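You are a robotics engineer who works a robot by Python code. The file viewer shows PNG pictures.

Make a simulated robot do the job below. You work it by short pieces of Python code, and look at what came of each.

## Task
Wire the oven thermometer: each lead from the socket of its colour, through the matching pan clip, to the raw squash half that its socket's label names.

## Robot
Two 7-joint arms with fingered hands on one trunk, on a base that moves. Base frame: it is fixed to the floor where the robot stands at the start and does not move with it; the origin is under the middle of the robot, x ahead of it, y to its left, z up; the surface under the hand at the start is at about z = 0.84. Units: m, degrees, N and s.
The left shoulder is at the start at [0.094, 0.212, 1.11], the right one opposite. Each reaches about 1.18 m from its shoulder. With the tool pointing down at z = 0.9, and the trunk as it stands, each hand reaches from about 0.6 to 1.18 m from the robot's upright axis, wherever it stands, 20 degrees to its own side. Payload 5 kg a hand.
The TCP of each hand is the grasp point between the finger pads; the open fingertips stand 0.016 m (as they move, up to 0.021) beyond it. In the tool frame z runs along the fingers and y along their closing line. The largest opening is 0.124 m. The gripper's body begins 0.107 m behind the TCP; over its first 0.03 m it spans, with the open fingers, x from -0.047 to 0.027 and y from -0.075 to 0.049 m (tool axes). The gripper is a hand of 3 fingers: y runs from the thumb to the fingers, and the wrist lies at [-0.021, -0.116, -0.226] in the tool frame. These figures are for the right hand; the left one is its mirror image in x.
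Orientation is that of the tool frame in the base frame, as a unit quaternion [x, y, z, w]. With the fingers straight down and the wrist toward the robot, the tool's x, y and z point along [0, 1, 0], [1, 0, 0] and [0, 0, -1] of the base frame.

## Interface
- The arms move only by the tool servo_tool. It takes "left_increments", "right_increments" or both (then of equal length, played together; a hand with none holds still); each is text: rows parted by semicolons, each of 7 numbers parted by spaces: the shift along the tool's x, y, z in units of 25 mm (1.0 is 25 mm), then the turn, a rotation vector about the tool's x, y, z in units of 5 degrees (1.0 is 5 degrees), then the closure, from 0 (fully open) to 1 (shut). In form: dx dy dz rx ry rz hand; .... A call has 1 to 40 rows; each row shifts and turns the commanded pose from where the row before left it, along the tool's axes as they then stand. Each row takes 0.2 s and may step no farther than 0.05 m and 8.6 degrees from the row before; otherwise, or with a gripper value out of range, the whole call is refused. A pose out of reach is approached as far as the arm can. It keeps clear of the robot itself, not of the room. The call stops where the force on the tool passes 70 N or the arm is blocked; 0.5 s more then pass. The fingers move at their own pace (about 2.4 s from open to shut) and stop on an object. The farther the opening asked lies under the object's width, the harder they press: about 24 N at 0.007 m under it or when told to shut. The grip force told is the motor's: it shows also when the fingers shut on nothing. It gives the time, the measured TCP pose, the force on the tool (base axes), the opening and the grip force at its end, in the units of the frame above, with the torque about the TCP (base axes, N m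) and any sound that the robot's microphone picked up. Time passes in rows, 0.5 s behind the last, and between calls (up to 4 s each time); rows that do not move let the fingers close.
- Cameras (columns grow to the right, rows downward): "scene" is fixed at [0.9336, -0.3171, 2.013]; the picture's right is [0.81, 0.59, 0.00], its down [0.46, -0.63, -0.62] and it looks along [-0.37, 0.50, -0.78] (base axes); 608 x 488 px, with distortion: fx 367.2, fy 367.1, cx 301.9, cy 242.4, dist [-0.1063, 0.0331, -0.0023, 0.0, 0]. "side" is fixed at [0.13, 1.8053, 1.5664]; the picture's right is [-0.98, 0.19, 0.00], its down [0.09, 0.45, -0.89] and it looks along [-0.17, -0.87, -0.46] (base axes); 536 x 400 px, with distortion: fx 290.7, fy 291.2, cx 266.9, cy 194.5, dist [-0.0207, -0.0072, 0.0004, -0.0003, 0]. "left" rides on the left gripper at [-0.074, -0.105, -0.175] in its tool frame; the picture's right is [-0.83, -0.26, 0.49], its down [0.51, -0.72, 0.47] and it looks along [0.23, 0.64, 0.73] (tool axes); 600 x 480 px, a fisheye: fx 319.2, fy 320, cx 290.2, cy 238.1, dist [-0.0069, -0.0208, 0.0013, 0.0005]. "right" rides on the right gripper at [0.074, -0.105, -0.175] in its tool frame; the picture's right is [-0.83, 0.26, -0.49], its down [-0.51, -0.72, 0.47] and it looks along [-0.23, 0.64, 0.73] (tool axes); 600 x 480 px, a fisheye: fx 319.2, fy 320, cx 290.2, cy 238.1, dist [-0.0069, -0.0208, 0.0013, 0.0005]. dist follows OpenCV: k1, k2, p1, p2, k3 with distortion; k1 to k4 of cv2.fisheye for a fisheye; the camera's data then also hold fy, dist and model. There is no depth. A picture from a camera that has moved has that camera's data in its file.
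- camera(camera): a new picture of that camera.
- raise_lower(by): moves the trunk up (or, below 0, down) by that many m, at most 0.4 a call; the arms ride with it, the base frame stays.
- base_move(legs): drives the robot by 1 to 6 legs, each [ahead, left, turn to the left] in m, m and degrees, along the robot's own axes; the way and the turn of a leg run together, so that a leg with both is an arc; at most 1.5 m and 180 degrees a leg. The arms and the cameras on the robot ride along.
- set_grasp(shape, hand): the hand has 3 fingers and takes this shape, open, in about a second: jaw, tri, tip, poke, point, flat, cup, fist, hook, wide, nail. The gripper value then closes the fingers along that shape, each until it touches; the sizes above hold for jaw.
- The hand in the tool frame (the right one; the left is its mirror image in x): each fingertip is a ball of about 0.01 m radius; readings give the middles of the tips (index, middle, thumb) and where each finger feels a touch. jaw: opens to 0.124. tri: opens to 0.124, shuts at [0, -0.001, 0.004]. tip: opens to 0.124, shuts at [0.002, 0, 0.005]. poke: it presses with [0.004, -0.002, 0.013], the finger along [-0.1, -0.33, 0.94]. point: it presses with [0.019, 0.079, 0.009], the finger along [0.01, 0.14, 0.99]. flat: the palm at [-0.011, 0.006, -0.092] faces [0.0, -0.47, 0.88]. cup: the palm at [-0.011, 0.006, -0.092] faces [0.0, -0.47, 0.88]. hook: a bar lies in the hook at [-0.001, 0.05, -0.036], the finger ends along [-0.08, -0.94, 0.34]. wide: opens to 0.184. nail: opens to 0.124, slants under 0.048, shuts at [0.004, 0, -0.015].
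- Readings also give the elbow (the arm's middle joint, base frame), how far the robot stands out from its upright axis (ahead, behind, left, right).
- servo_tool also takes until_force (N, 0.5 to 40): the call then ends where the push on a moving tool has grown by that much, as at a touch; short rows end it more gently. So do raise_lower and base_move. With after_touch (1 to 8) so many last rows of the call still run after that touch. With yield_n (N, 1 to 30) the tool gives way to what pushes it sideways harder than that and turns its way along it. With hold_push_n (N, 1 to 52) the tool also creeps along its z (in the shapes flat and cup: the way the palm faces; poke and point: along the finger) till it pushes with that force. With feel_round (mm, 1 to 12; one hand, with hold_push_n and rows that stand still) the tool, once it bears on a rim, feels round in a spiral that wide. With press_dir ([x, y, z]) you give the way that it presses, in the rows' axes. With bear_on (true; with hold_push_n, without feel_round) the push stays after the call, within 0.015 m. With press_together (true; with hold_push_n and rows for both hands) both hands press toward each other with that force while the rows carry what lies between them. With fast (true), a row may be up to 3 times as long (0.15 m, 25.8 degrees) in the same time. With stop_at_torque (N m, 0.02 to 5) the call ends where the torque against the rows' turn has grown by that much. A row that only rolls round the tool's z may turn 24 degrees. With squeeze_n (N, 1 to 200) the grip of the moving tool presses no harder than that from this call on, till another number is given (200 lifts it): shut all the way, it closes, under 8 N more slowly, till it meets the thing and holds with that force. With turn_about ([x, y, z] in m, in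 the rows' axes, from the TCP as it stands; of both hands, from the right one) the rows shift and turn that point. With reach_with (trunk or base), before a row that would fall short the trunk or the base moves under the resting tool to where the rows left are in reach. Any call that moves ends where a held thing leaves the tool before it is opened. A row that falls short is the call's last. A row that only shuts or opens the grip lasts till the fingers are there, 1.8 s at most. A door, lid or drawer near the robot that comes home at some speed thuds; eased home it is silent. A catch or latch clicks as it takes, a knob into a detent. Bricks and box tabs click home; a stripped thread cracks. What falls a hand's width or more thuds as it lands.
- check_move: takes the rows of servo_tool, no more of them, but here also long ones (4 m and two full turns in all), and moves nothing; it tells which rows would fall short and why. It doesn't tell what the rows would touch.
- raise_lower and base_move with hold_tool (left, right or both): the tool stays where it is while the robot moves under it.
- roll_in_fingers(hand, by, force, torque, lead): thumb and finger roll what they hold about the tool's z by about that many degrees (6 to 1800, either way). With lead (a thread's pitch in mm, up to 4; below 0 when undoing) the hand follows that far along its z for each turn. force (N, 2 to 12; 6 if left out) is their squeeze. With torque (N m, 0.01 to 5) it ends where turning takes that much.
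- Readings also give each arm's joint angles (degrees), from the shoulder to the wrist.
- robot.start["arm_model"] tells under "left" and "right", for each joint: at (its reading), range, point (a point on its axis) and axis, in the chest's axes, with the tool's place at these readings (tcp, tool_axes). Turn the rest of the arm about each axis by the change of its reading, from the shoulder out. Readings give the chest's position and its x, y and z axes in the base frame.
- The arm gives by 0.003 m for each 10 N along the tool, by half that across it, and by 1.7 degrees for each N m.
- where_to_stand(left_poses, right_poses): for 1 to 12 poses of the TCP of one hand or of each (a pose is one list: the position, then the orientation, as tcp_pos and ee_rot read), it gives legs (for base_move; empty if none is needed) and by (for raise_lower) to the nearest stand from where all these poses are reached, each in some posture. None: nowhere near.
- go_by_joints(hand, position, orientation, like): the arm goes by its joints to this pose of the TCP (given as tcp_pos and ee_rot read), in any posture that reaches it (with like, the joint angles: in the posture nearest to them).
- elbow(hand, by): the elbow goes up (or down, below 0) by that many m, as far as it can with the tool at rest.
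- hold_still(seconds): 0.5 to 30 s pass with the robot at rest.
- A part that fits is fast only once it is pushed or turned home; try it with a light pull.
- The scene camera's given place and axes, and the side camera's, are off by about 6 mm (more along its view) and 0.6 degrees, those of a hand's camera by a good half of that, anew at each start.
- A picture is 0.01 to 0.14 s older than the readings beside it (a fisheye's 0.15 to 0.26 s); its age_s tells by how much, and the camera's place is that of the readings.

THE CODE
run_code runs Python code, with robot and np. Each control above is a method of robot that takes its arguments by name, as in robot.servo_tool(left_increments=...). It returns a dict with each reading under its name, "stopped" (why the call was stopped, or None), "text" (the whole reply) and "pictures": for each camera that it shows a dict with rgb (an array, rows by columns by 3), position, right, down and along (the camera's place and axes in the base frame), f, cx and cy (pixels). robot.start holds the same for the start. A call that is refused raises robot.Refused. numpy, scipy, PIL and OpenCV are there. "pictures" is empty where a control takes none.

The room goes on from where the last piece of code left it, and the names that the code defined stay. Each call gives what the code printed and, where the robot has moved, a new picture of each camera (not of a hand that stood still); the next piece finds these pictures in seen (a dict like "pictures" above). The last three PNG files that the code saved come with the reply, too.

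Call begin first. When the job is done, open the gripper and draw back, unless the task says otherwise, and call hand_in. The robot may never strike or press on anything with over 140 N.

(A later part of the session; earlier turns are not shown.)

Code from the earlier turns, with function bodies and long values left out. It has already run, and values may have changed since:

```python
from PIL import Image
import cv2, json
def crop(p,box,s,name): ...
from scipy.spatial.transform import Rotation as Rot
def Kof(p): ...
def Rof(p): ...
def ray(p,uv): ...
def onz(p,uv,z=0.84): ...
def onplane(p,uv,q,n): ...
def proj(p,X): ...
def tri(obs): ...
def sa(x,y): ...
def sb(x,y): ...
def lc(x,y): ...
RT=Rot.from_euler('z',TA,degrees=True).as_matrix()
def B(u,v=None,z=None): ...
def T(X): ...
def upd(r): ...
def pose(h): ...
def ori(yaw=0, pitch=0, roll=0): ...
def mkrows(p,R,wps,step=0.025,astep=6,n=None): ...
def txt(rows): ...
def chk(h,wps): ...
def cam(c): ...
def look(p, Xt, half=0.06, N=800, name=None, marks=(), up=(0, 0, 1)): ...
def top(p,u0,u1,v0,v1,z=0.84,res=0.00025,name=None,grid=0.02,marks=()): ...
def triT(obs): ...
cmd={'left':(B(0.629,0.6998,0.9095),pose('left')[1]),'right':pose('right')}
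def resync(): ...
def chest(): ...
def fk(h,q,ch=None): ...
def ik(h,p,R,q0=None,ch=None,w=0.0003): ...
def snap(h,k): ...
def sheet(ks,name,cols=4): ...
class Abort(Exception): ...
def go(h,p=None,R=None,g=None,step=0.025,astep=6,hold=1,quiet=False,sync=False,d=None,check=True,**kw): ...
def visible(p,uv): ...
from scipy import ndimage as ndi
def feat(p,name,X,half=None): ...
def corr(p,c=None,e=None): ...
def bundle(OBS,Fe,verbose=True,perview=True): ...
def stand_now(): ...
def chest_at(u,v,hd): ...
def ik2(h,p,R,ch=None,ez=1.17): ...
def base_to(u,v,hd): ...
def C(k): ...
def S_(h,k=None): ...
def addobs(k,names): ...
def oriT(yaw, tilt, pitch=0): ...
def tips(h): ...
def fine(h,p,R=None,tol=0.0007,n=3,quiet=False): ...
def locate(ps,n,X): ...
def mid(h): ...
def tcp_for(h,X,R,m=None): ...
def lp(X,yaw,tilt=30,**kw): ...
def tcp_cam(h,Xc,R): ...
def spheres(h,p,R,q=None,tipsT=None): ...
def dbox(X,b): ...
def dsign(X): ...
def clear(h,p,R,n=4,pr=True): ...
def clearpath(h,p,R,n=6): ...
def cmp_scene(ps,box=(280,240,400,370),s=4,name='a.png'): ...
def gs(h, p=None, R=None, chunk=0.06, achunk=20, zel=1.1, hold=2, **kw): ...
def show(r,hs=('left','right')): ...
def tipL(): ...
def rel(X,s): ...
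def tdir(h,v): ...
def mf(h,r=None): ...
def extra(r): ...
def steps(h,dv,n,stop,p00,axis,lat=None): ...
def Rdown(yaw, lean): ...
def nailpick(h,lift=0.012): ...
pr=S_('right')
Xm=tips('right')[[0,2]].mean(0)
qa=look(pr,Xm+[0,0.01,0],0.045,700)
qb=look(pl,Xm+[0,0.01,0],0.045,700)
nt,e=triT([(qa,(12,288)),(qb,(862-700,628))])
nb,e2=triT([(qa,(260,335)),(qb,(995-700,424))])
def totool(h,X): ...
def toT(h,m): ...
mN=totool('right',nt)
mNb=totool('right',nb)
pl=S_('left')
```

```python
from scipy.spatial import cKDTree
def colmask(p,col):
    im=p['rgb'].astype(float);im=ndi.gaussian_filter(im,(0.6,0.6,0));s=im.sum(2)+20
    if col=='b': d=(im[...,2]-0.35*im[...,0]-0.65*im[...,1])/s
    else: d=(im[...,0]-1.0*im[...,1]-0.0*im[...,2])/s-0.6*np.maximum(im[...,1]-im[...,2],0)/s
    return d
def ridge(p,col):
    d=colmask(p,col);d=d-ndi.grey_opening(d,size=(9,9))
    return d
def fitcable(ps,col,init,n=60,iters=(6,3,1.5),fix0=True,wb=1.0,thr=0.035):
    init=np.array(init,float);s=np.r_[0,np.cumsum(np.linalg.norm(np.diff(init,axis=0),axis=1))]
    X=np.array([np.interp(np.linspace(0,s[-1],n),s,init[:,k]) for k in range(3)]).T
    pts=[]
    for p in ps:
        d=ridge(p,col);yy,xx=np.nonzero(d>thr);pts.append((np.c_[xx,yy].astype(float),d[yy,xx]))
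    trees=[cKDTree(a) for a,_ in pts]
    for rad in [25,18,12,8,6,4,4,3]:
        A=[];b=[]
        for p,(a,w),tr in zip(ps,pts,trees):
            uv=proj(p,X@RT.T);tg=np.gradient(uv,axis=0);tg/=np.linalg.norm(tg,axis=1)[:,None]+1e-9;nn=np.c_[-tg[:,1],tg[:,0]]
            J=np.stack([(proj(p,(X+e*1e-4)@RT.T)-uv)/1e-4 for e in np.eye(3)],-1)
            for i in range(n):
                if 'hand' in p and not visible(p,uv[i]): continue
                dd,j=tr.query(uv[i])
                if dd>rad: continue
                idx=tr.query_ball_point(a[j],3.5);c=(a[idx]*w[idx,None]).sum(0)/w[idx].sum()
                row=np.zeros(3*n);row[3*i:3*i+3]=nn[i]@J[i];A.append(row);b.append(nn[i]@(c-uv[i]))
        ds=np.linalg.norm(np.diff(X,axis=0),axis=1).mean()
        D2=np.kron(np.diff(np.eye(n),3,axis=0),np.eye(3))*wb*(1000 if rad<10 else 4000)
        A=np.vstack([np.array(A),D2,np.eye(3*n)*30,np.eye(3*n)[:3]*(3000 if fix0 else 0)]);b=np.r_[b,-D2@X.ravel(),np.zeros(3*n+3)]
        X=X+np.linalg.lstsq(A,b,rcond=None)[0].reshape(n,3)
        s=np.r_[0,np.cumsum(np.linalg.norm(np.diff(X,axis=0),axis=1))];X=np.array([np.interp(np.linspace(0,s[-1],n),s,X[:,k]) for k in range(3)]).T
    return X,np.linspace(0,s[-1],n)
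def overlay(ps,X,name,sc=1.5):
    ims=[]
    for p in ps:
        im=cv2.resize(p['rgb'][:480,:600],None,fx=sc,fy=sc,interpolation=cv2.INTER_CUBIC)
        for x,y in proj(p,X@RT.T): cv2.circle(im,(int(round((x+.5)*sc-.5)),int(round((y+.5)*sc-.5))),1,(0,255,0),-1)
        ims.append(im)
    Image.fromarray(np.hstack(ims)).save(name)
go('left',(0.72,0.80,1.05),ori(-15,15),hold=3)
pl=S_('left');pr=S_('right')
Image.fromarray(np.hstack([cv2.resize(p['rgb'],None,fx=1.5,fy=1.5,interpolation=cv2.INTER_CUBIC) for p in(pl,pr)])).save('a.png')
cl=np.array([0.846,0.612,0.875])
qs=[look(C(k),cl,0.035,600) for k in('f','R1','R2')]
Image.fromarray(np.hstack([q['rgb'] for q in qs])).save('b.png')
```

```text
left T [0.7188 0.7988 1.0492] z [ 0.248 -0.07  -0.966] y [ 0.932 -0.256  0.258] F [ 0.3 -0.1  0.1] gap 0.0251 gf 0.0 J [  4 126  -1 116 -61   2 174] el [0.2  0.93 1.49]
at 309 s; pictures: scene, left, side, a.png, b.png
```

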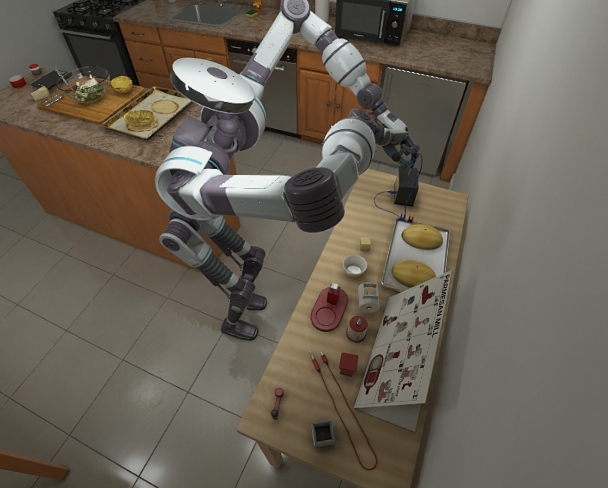

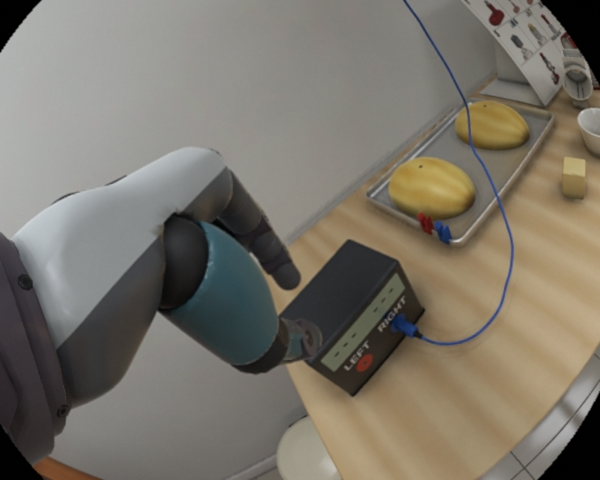

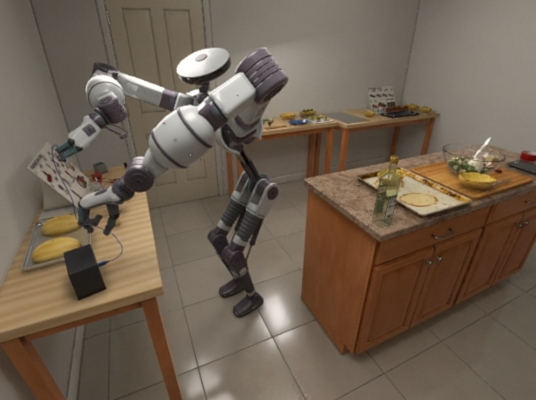

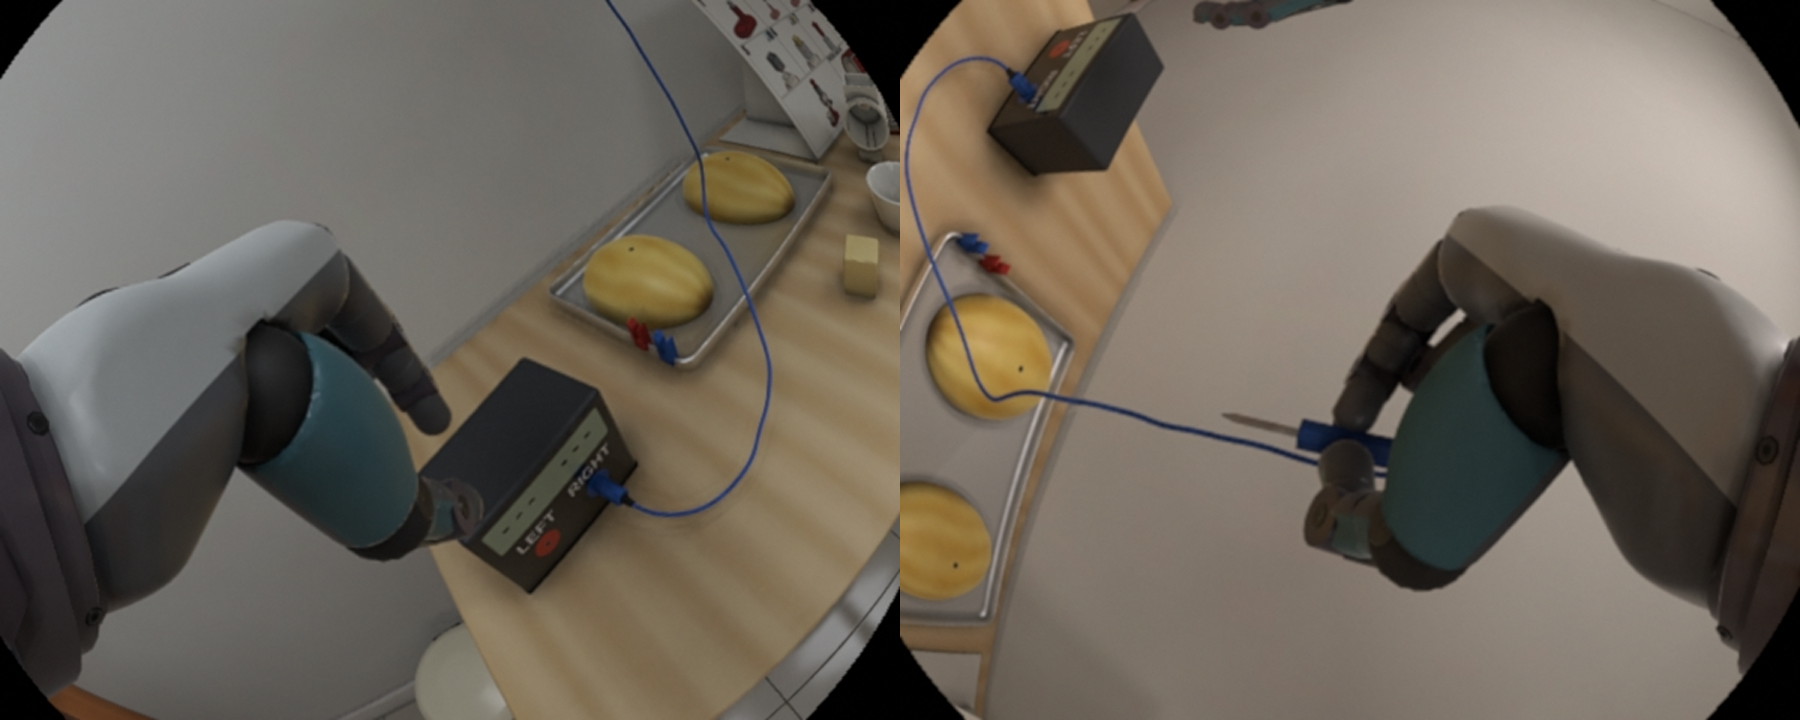

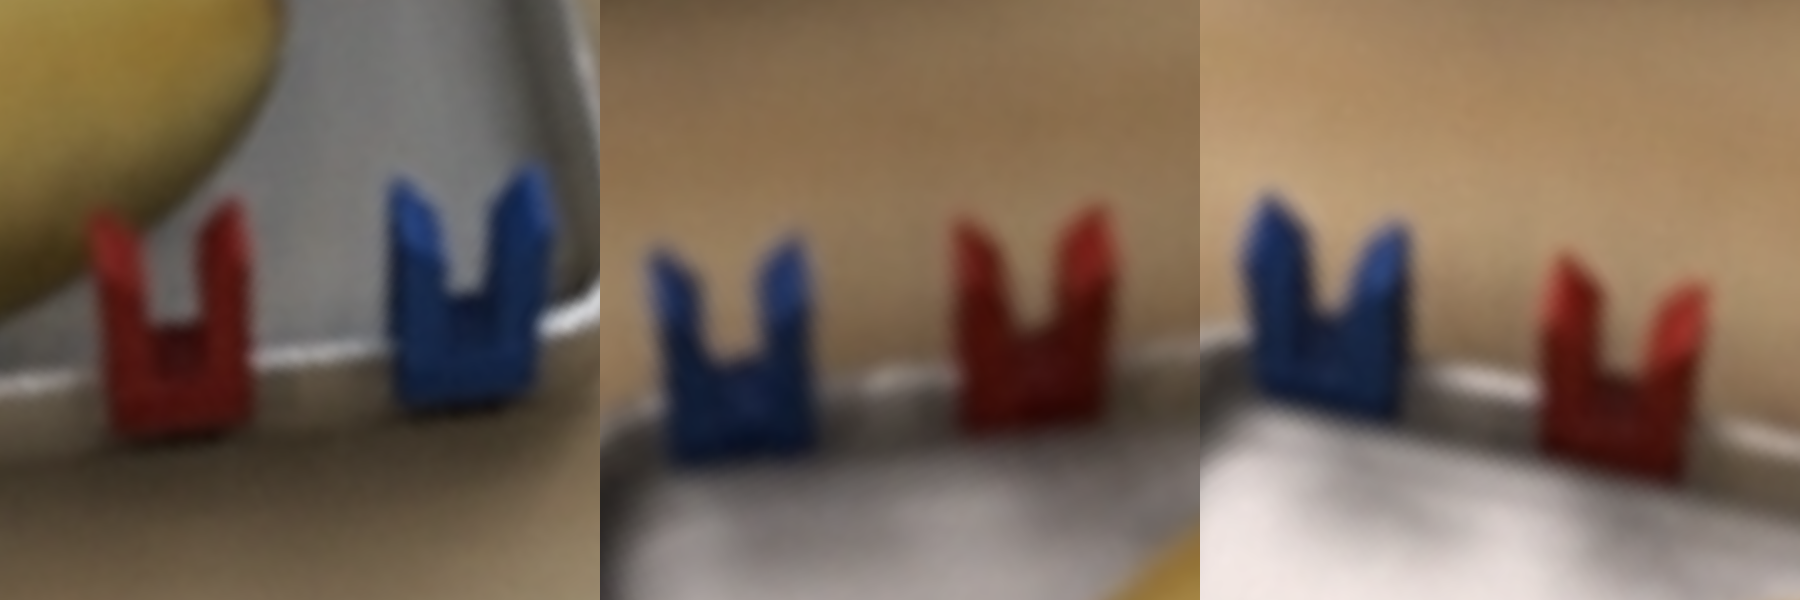

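```python
for n,a,b,c in [('red back',(97,230),(1108,228),(1703,312)),('red front',(240,228),(957,242),(1555,282)),('blue back',(397,208),(805,260),(1402,250)),('blue front',(542,192),(655,272),(1258,218)),('red floor',(177,352),(1033,355),(1617,402)),('blue floor',(468,320),(737,385),(1322,343))]:
    print(n,triT([(qs[0],a),(qs[1],(b[0]-600,b[1])),(qs[2],(c[0]-1200,c[1]))]))
def epi_init(pA,ptsA,pB,ptsB):
    def dens(P,n):
        P=np.array(P,float);s=np.r_[0,np.cumsum(np.linalg.norm(np.diff(P,axis=0),axis=1))];return np.array([np.interp(np.linspace(0,s[-1],n),s,P[:,k]) for k in range(2)]).T
    A=dens(ptsA,40);Bp=dens(ptsB,120);ra=[ray(pA,x) for x in A];rb=[ray(pB,x) for x in Bp]
    oa=ra[0][0];ob=rb[0][0];da=np.array([r[1] for r in ra]);db=np.array([r[1] for r in rb])
    n=np.cross(da[:,None],db[None]);Cst=np.abs(n@(ob-oa))/np.linalg.norm(n,axis=2)
    Dm=Cst.copy();bk=np.zeros(Cst.shape,int);J=np.arange(120)
    for i in range(1,40):
        dj=J[:,None]-J[None];pen=np.where(dj>=0,2e-5*(dj-3)**2,1e3);tot=Dm[i-1][None]+pen;bk[i]=tot.argmin(1);Dm[i]=Cst[i]+tot.min(1)
    j=Dm[-1].argmin();out=[]
    for i in range(39,-1,-1):
        out.append(triT([(pA,A[i]),(pB,Bp[j])])[0]);j=bk[i,j]
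    return np.array(out[::-1])
A=np.array([(634,505),(670,515),(720,497),(755,450),(771,375),(755,310),(725,248),(707,218),(700,160),(665,90),(615,10)])/1.5
Bp=(np.array([(1008,67),(975,58),(935,80),(910,130),(910,190),(940,280),(975,375),(995,399),(1030,393),(1100,404),(1170,428),(1250,445),(1310,463)])-[900,0])/1.5
X0=epi_init(pl,A,pr,Bp);X,s=fitcable([pl,pr],'b',X0)
for x,ss in list(zip(X,s))[::2]: print('%.3f'%ss,x)
overlay([pl,pr],X,'a.png')
```

```text
red back (array([0.8696, 0.6104, 0.8875]), [0.0008, 0.0007, 0.0011])
red front (array([0.8528, 0.6102, 0.8864]), [0.0002, 0.0009, 0.001])
blue back (array([0.8351, 0.6087, 0.8867]), [0.0005, 0.0006, 0.0008])
blue front (array([0.8183, 0.6078, 0.8872]), [0.0004, 0.0006, 0.0008])
red floor (array([0.8613, 0.6101, 0.8638]), [0.0007, 0.001, 0.0008])
blue floor (array([0.8257, 0.6076, 0.864 ]), [0.0005, 0.0012, 0.0011])
0.000 [0.7244 0.728  0.8793]
0.018 [0.709  0.7199 0.8765]
0.035 [0.6969 0.7076 0.8732]
0.053 [0.6894 0.6921 0.8702]
0.071 [0.6861 0.6749 0.8685]
0.088 [0.6857 0.6573 0.8693]
0.106 [0.6886 0.6405 0.8735]
0.123 [0.6938 0.6252 0.8804]
0.141 [0.6994 0.6107 0.8888]
0.159 [0.7061 0.5972 0.8979]
0.176 [0.7157 0.5858 0.9073]
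0.194 [0.7277 0.5767 0.9164]
0.212 [0.7405 0.5682 0.925 ]
0.229 [0.7535 0.5594 0.9331]
0.247 [0.7669 0.5507 0.9404]
0.264 [0.781  0.5421 0.9466]
0.282 [0.7959 0.5337 0.951 ]
0.300 [0.811  0.5252 0.9541]
0.317 [0.8242 0.5145 0.9589]
0.335 [0.8322 0.503  0.9691]
0.353 [0.834  0.4957 0.9847]
0.370 [0.8311 0.4956 1.002 ]
0.388 [0.8271 0.5005 1.0184]
0.406 [0.8248 0.5051 1.0353]
0.423 [0.8247 0.5076 1.0527]
0.441 [0.8257 0.5096 1.0702]
0.458 [0.8273 0.5117 1.0876]
0.476 [0.8293 0.5129 1.1051]
0.494 [0.8315 0.5131 1.1226]
0.511 [0.8336 0.5141 1.1401]
at 309 s; pictures: a.png
```

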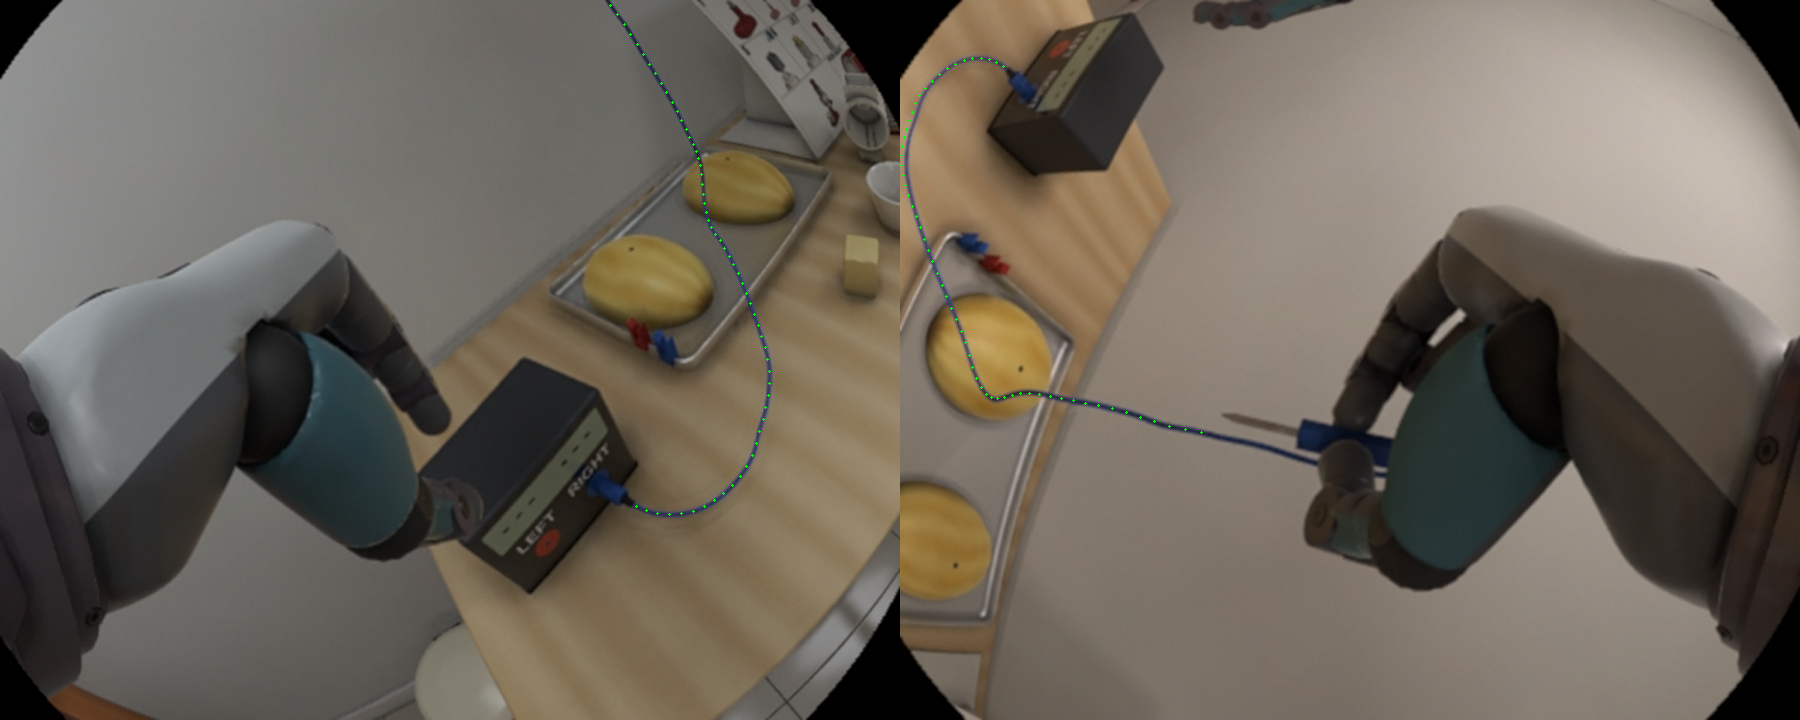

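```python
go('left',(0.70,0.95,1.12),ori(-30,10))
q,e,ea=ik('left',(0.70,0.95,1.12),ori(-30,10),q0=[-5,105,25,110,95,-45,-5]);print(q,e,T(fk('left',q)[2][3]))
def quat(R): return list(map(float,Rot.from_matrix(R).as_quat()))
r=upd(robot.go_by_joints(hand='left',position=list(map(float,B((0.70,0.95,1.12)))),orientation=quat(ori(-30,10)),like=list(map(float,q))));show(r);cmd['left']=pose('left')
hR=np.array([0.9331,0.3455,0.9005])
Rd=oriT(80,-60)
gs('right',tcp_for('right',(0.90,0.40,1.08),Rd,mN),Rd,step=0.015)
gs('right',tcp_for('right',hR+[0,0,0.11],Rd,mN),Rd,step=0.015,hold=4)
go('left',(0.76,0.76,1.04),ori(-10,10),hold=3)
pl=S_('left');pr=S_('right')
Image.fromarray(np.hstack([cv2.resize(p['rgb'],None,fx=1.5,fy=1.5,interpolation=cv2.INTER_CUBIC) for p in(pl,pr)])).save('a.png')
```

```text
left T [0.7009 0.95   1.1212] z [ 0.151 -0.089 -0.985] y [ 0.852 -0.493  0.175] F [0.6 0.4 0.3] gap 0.0251 gf 0.0 J [  2 107  19  91 -41  47 131] el [0.14 0.98 1.36] 
[ -9.8076 101.658   36.3643  91.2213 129.4432 -50.9678 -43.2567] 2.1928495882656857e-06 [0.138  0.993  1.3231]
left T [0.6994 0.9499 1.1196] z [ 0.152 -0.087 -0.985] y [ 0.852 -0.494  0.175] F [-0.4 -0.4 -0.1] gap 0.0251 gf 0.1 J [-10 102  36  91 130 -50 -44] el [0.14 0.99 1.33] 
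right T [0.8201 0.5207 1.2188] z [ 0.823 -0.221 -0.524] y [ 0.257  0.966 -0.003] F [ 0.4 -1.2 -0.2] gap 0.005 gf 10.2 J [ 142   23 -104  116   42  -68   24] el [0.64 0.02 1.44] [[0.0034, 0.0038, -0.0115], None, [0.0027, -0.0089, -0.0128]]
right T [0.9144 0.4041 1.1335] z [ 0.855 -0.154 -0.495] y [0.178 0.984 0.001] F [ 0.1 -0.1 -0.1] gap 0.0048 gf 10.7 J [ 136   39 -110  116   29  -50   17] el [ 0.63 -0.1   1.36] [[0.0041, 0.0043, -0.0096], None, [0.0037, -0.0085, -0.0119]]
right T [0.9479 0.3489 1.0641] z [ 0.855 -0.154 -0.495] y [0.178 0.984 0.001] F [ 0.3 -0.1 -0.3] gap 0.0048 gf 11.0 J [ 130   44 -113  113   20  -44   18] el [ 0.61 -0.14  1.31] [[0.0041, 0.0036, -0.0096], None, [0.0029, -0.0087, -0.0123]]
left T [0.7611 0.761  1.038 ] z [ 0.167 -0.029 -0.986] y [ 0.972 -0.166  0.169] F [0.2 0.2 0.1] gap 0.0251 gf 0.1 J [-11 122  21 114  72 -20  44] el [0.24 0.94 1.44]
at 328 s; pictures: scene, right, left, side, a.png
```

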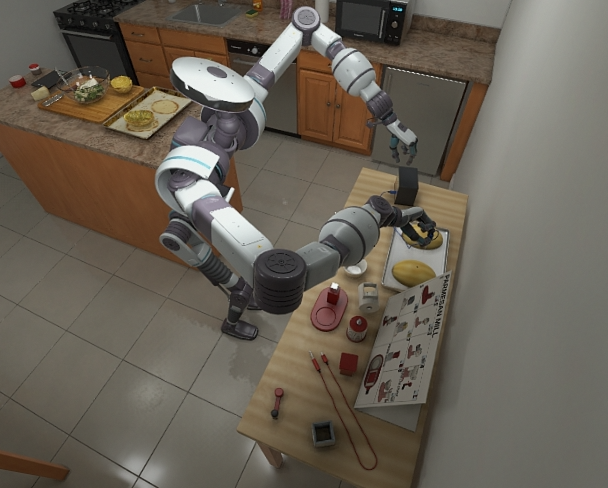

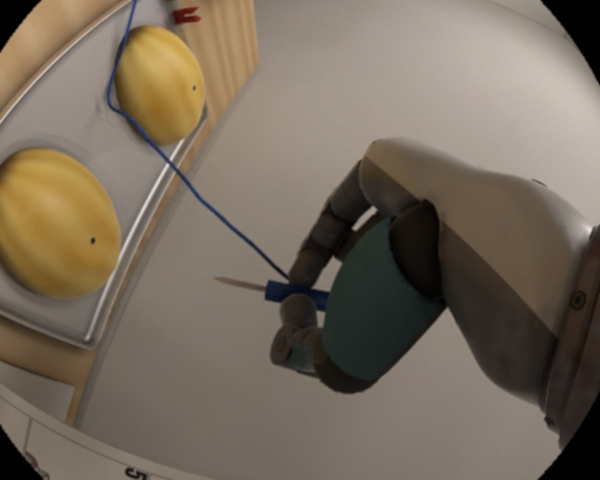

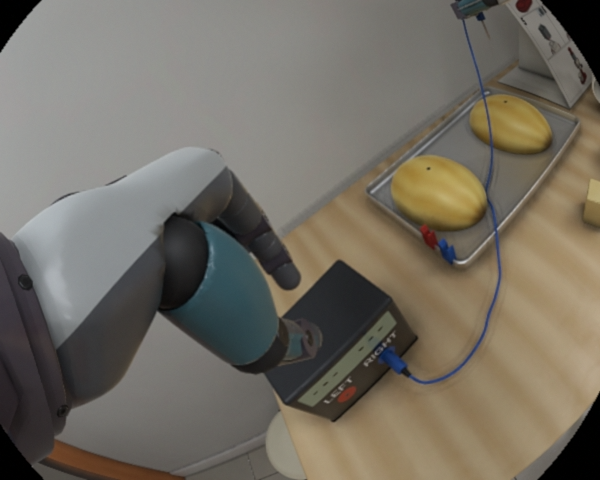

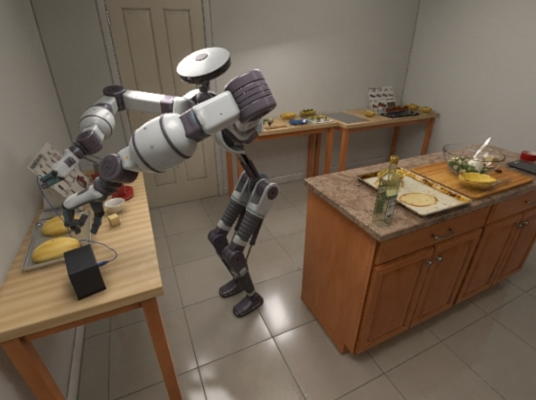

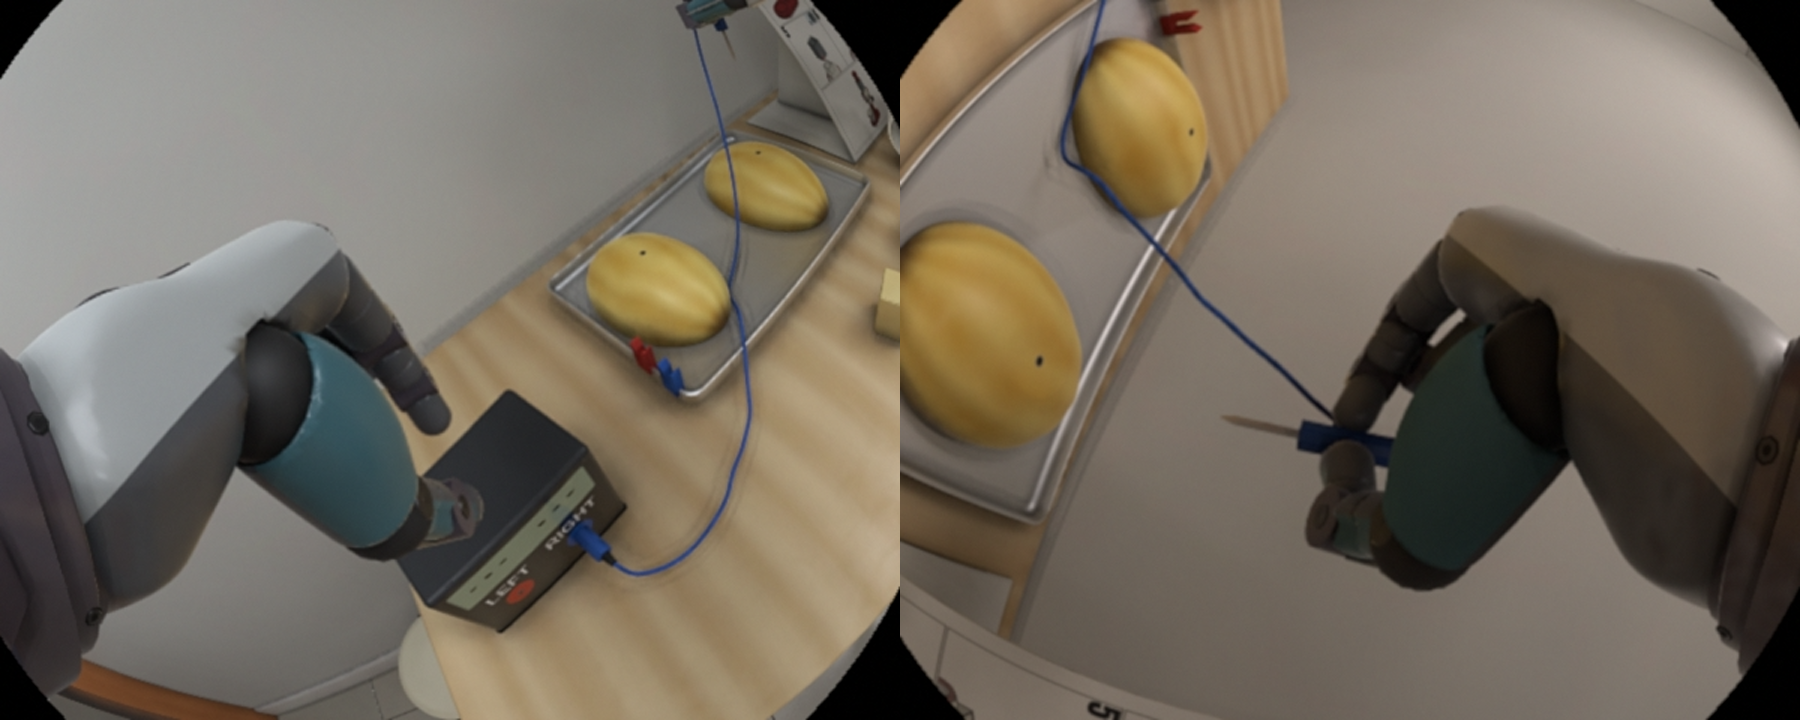

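```python
gs('right',tcp_for('right',hR+[0,0,0.17],Rd,mN),Rd,step=0.015,hold=4)
pl1=S_('left')
go('left',(0.80,0.60,1.02),ori(15,5),hold=3);pl2=S_('left');pr=S_('right')
Image.fromarray(np.hstack([cv2.resize(p['rgb'],None,fx=1.5,fy=1.5,interpolation=cv2.INTER_CUBIC) for p in(pl1,pl2)])).save('a.png')
```

```text
right T [0.9471 0.3488 1.1248] z [ 0.853 -0.155 -0.498] y [ 0.177  0.984 -0.002] F [-0.   0.  -0.1] gap 0.004 gf 10.4 J [ 136   44 -113  114   28  -44   15] el [ 0.6  -0.14  1.36] [[0.0044, 0.0041, -0.0114], None, [0.0037, -0.0081, -0.0118]]
left T [0.8009 0.6004 1.0206] z [ 0.086  0.022 -0.996] y [0.961 0.262 0.089] F [-0.2 -0.5 -0.1] gap 0.0251 gf 0.1 J [-29 138  45 117  56 -54  94] el [0.39 0.87 1.44]
at 332 s; pictures: scene, right, left, side, a.png
```

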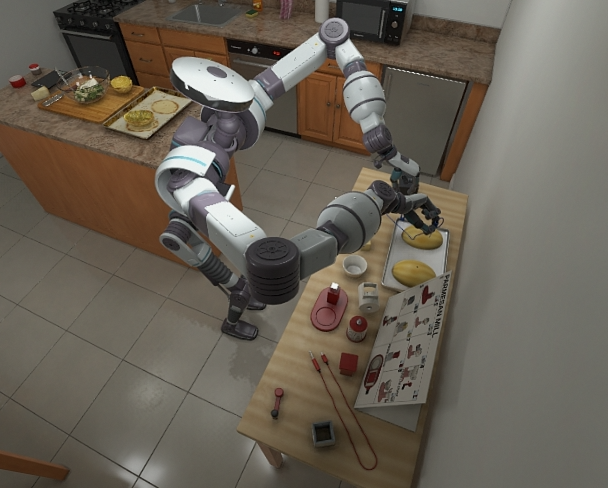

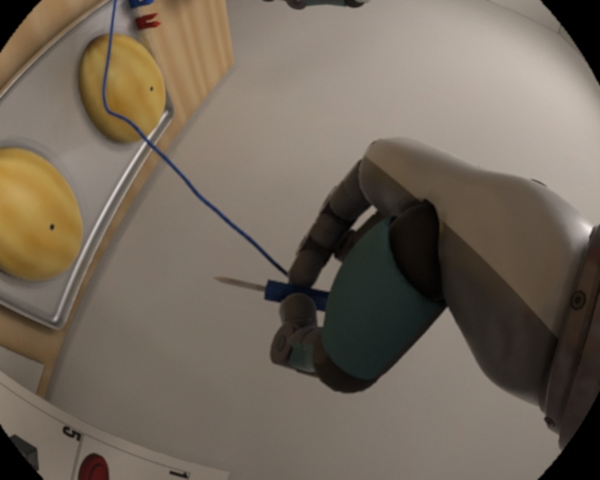

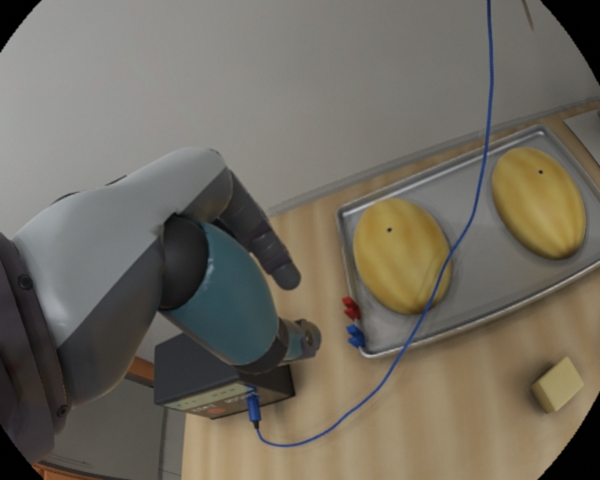

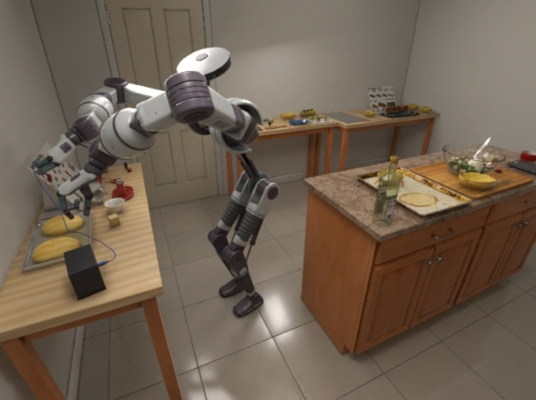

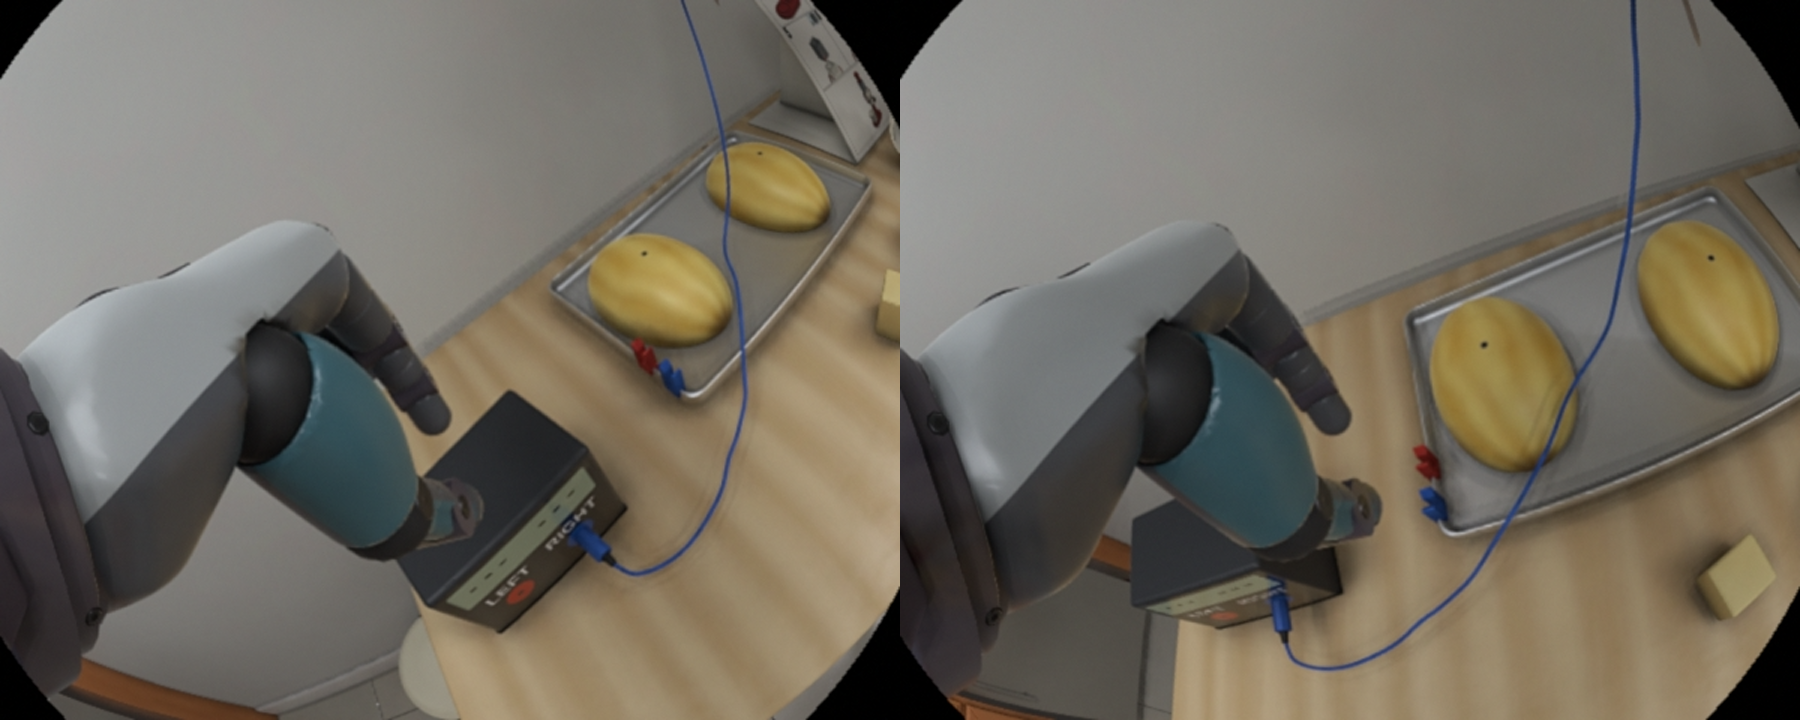

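```python
A=np.array([(613,563),(640,574),(680,555),(718,500),(744,410),(741,310),(726,245),(727,170),(712,85),(685,10)])/1.5
Bp=(np.array([(1287,642),(1300,664),(1340,668),(1400,642),(1470,580),(1525,490),(1570,400),(1608,330),(1630,230),(1637,110),(1634,5)])-[900,0])/1.5
X0=epi_init(pl1,A,pl2,Bp);X,s=fitcable([pl1,pl2,pr],'b',X0)
for x,ss in list(zip(X,s))[::2]: print('%.3f'%ss,x)
overlay([pl1,pl2,pr],X,'a.png',1.0)
```

```text
0.000 [0.7301 0.7308 0.8751]
0.019 [0.7152 0.721  0.872 ]
0.037 [0.7098 0.704  0.8675]
0.056 [0.7103 0.6855 0.8669]
0.074 [0.7139 0.6677 0.8707]
0.093 [0.7192 0.6511 0.8771]
0.112 [0.7265 0.6354 0.8838]
0.130 [0.7358 0.62   0.8889]
0.149 [0.7454 0.6042 0.8904]
0.168 [0.756  0.589  0.8892]
0.186 [0.7688 0.5756 0.8881]
0.205 [0.7827 0.5631 0.8888]
0.223 [0.7962 0.5506 0.8909]
0.242 [0.8095 0.5377 0.8933]
0.261 [0.823  0.5251 0.8956]
0.279 [0.8374 0.5135 0.8972]
0.298 [0.8527 0.5029 0.8973]
0.316 [0.8678 0.4921 0.8967]
0.335 [0.8804 0.4788 0.8991]
0.354 [0.888  0.4648 0.9083]
0.372 [0.8907 0.4542 0.9232]
0.391 [0.8915 0.4478 0.9407]
0.410 [0.8941 0.4418 0.9581]
0.428 [0.8991 0.4341 0.9743]
0.447 [0.905  0.4262 0.99  ]
0.465 [0.9112 0.4189 1.0059]
0.484 [0.9178 0.4111 1.0215]
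0.503 [0.9246 0.4029 1.0368]
0.521 [0.9309 0.3958 1.0528]
0.540 [0.9367 0.3891 1.0692]
at 332 s; pictures: a.png
```

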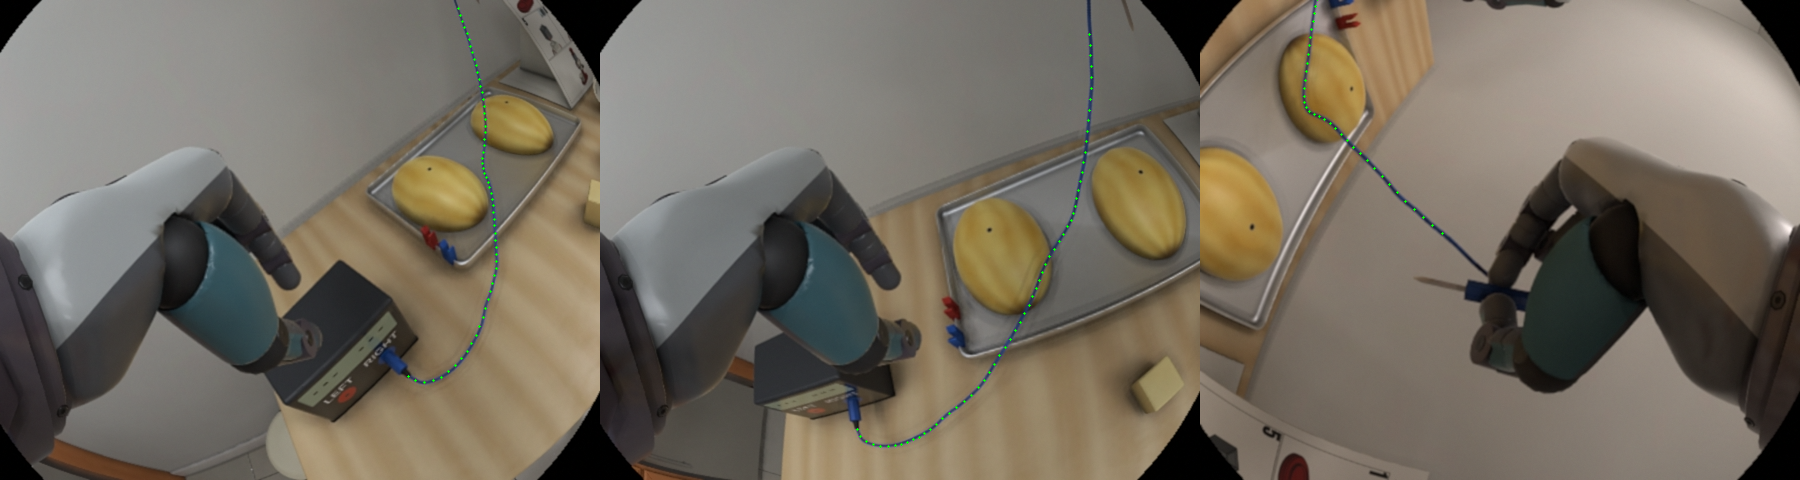

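```python
Rc_=ori(48,0);mTipL=np.array([-0.001,-0.0003,0.004])
Xk=np.array([0.786,0.560,0.889])
print(clearpath('left',tcp_for('left',Xk+[0,0,0.035],Rc_,mTipL),Rc_))
go('left',tcp_for('left',Xk+[0,0,0.035],Rc_,mTipL),Rc_,g=0.72,hold=3)
pl3=S_('left')
X,s=fitcable([pl1,pl2,pr,pl3],'b',X)
for x,ss in list(zip(X,s))[17:30]: print('%.3f'%ss,x)
overlay([pl3],X,'a.png',1.5);print(tips('left'))
```

```text
left [0.785 0.561 0.928] J [-46 147  56 112  61 -80 123] ik 0.000 [('clips', 0.04, 'hand0'), ('sqL', 0.046, 'hand0'), ('pan', 0.051, 'hand0'), ('table', 0.073, 'hand0')]
[0.097, 0.083, 0.07, 0.059, 0.049, 0.04]
left T [0.7866 0.5614 0.929 ] z [ 0.004 -0.002 -1.   ] y [0.668 0.744 0.001] F [-0.5  0.5 -0.1] gap 0.031 gf 0.1 J [-49 146  58 112  59 -81 122] el [0.48 0.83 1.34] 
0.159 [0.7512 0.5954 0.8901]
0.169 [0.7568 0.588  0.8893]
0.178 [0.7631 0.5811 0.8885]
0.188 [0.7699 0.5746 0.888 ]
0.197 [0.7769 0.5684 0.888 ]
0.206 [0.7839 0.5621 0.8884]
0.216 [0.7907 0.5558 0.8892]
0.225 [0.7975 0.5493 0.8902]
0.234 [0.8042 0.5429 0.8915]
0.244 [0.8109 0.5365 0.8929]
0.253 [0.8177 0.5302 0.8943]
0.263 [0.8246 0.524  0.8956]
0.272 [0.8317 0.518  0.8966]
[[0.8058 0.5812 0.9241]
 [0.7744 0.5677 0.986 ]
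 [0.7676 0.5406 0.9249]]
at 334 s; pictures: scene, left, side, a.png
```

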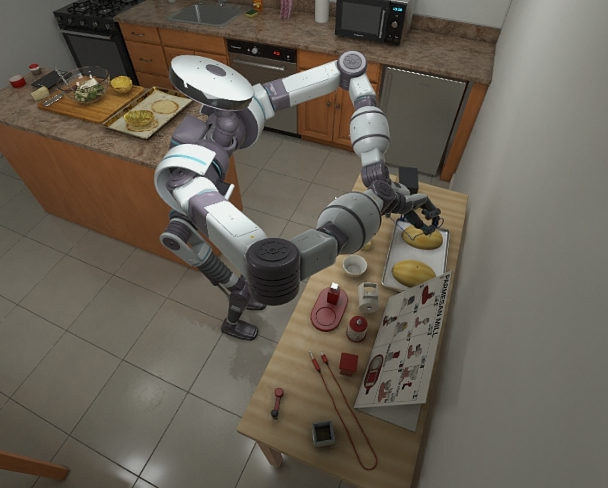

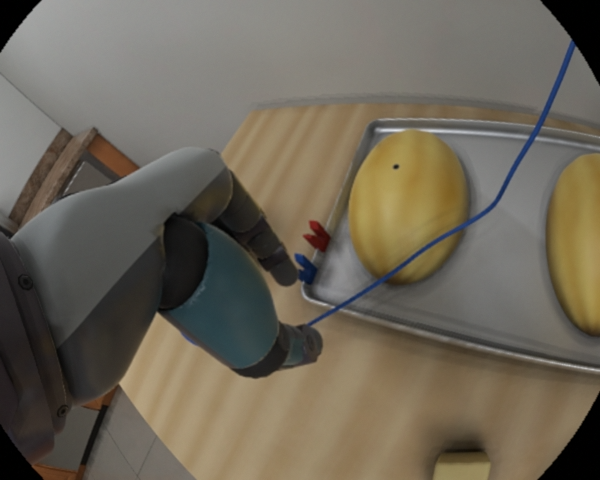

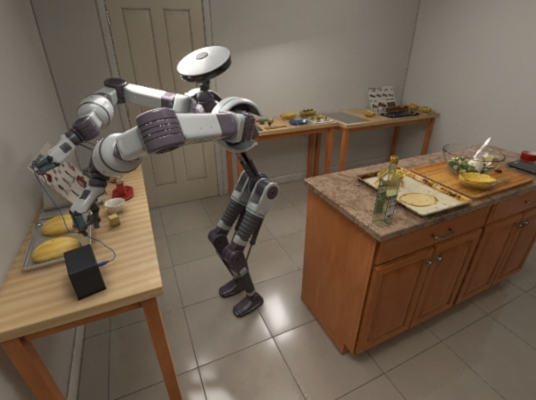

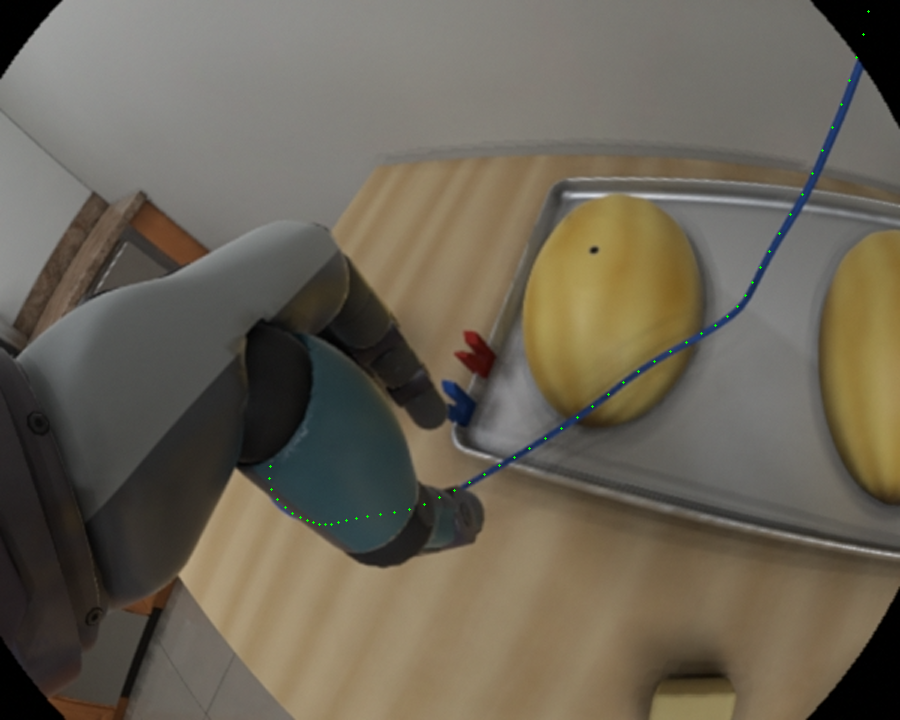

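```python
Xk=np.array([0.7862,0.560,0.8877])
go('left',tcp_for('left',Xk,Rc_,mTipL),Rc_,step=0.008,hold=3);fine('left',tcp_for('left',Xk,Rc_,mTipL),Rc_)
r=go('left',g=1.0,hold=10,squeeze_n=10);print(tips('left'),r['left_fingertips'])
pl=S_('left');look(pl,Xk,0.05,800,'a.png',marks=list(tips('left')));
```

```text
left T [0.7872 0.5619 0.8916] z [ 0.  0. -1.] y [0.67  0.742 0.   ] F [-0.1  0.   0.1] gap 0.031 gf 0.0 J [-51 147  57 111  57 -80 124] el [0.49 0.83 1.32] 
left T [0.7866 0.5595 0.8907] z [-0.002  0.001 -1.   ] y [ 0.669  0.743 -0.   ] F [ 0.2 -0.1  0.2] gap 0.031 gf 0.0 J [-49 147  57 112  58 -81 124] el [0.49 0.83 1.32] 
left T [0.7866 0.5595 0.8906] z [-0.002  0.001 -1.   ] y [ 0.669  0.743 -0.   ] F [-0.1 -0.   0. ] gap 0.0002 gf 10.6 J [-49 147  57 112  58 -81 124] el [0.49 0.83 1.32] 
[[0.7947 0.5637 0.8842]
 [0.7746 0.5655 0.9613]
 [0.7828 0.5544 0.8861]] [[-0.0032, 0.0085, 0.0064], [0.0131, -0.0036, -0.0707], [-0.0006, -0.0063, 0.0045]]
at 342 s; pictures: scene, left, side, a.png
```

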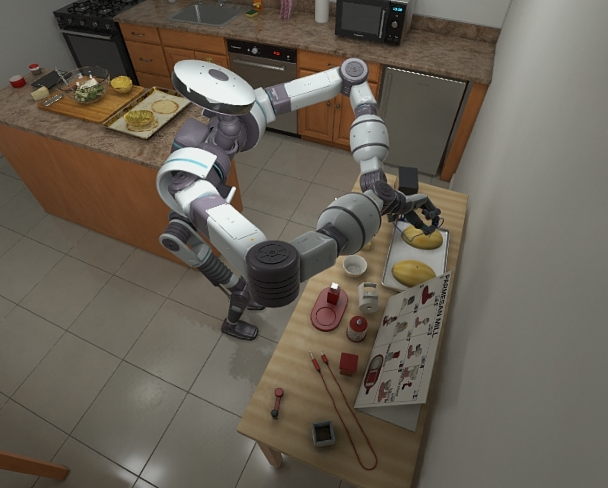

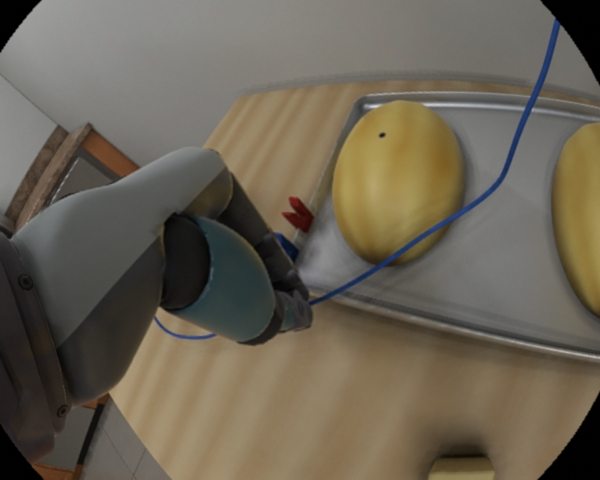

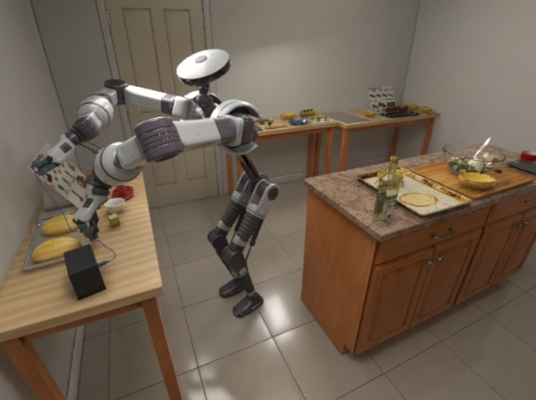

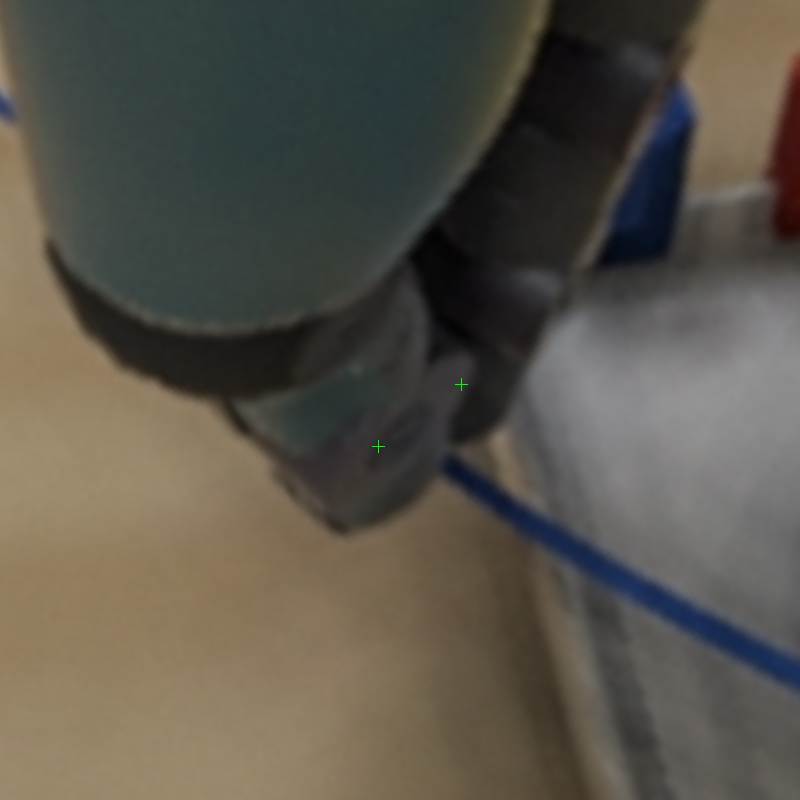

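```python
qa=look(pl,Xk+[0.02,-0.02,0],0.05,700,marks=list(X[18:36]))
r=go('left',d=(0,0,0.015),step=0.005,hold=4)
pl4=S_('left');qb=look(pl4,Xk+[0.02,-0.02,0],0.05,700,marks=list(X[18:36]))
Image.fromarray(np.hstack([qa['vis'],qb['vis']])).save('a.png')
```

```text
left T [0.7858 0.5612 0.9071] z [-0.002  0.001 -1.   ] y [ 0.669  0.743 -0.   ] F [ 0.  -0.1  0.2] gap 0.0002 gf 10.1 J [-48 146  58 112  59 -81 123] el [0.49 0.83 1.33]
at 343 s; pictures: scene, left, side, a.png
```

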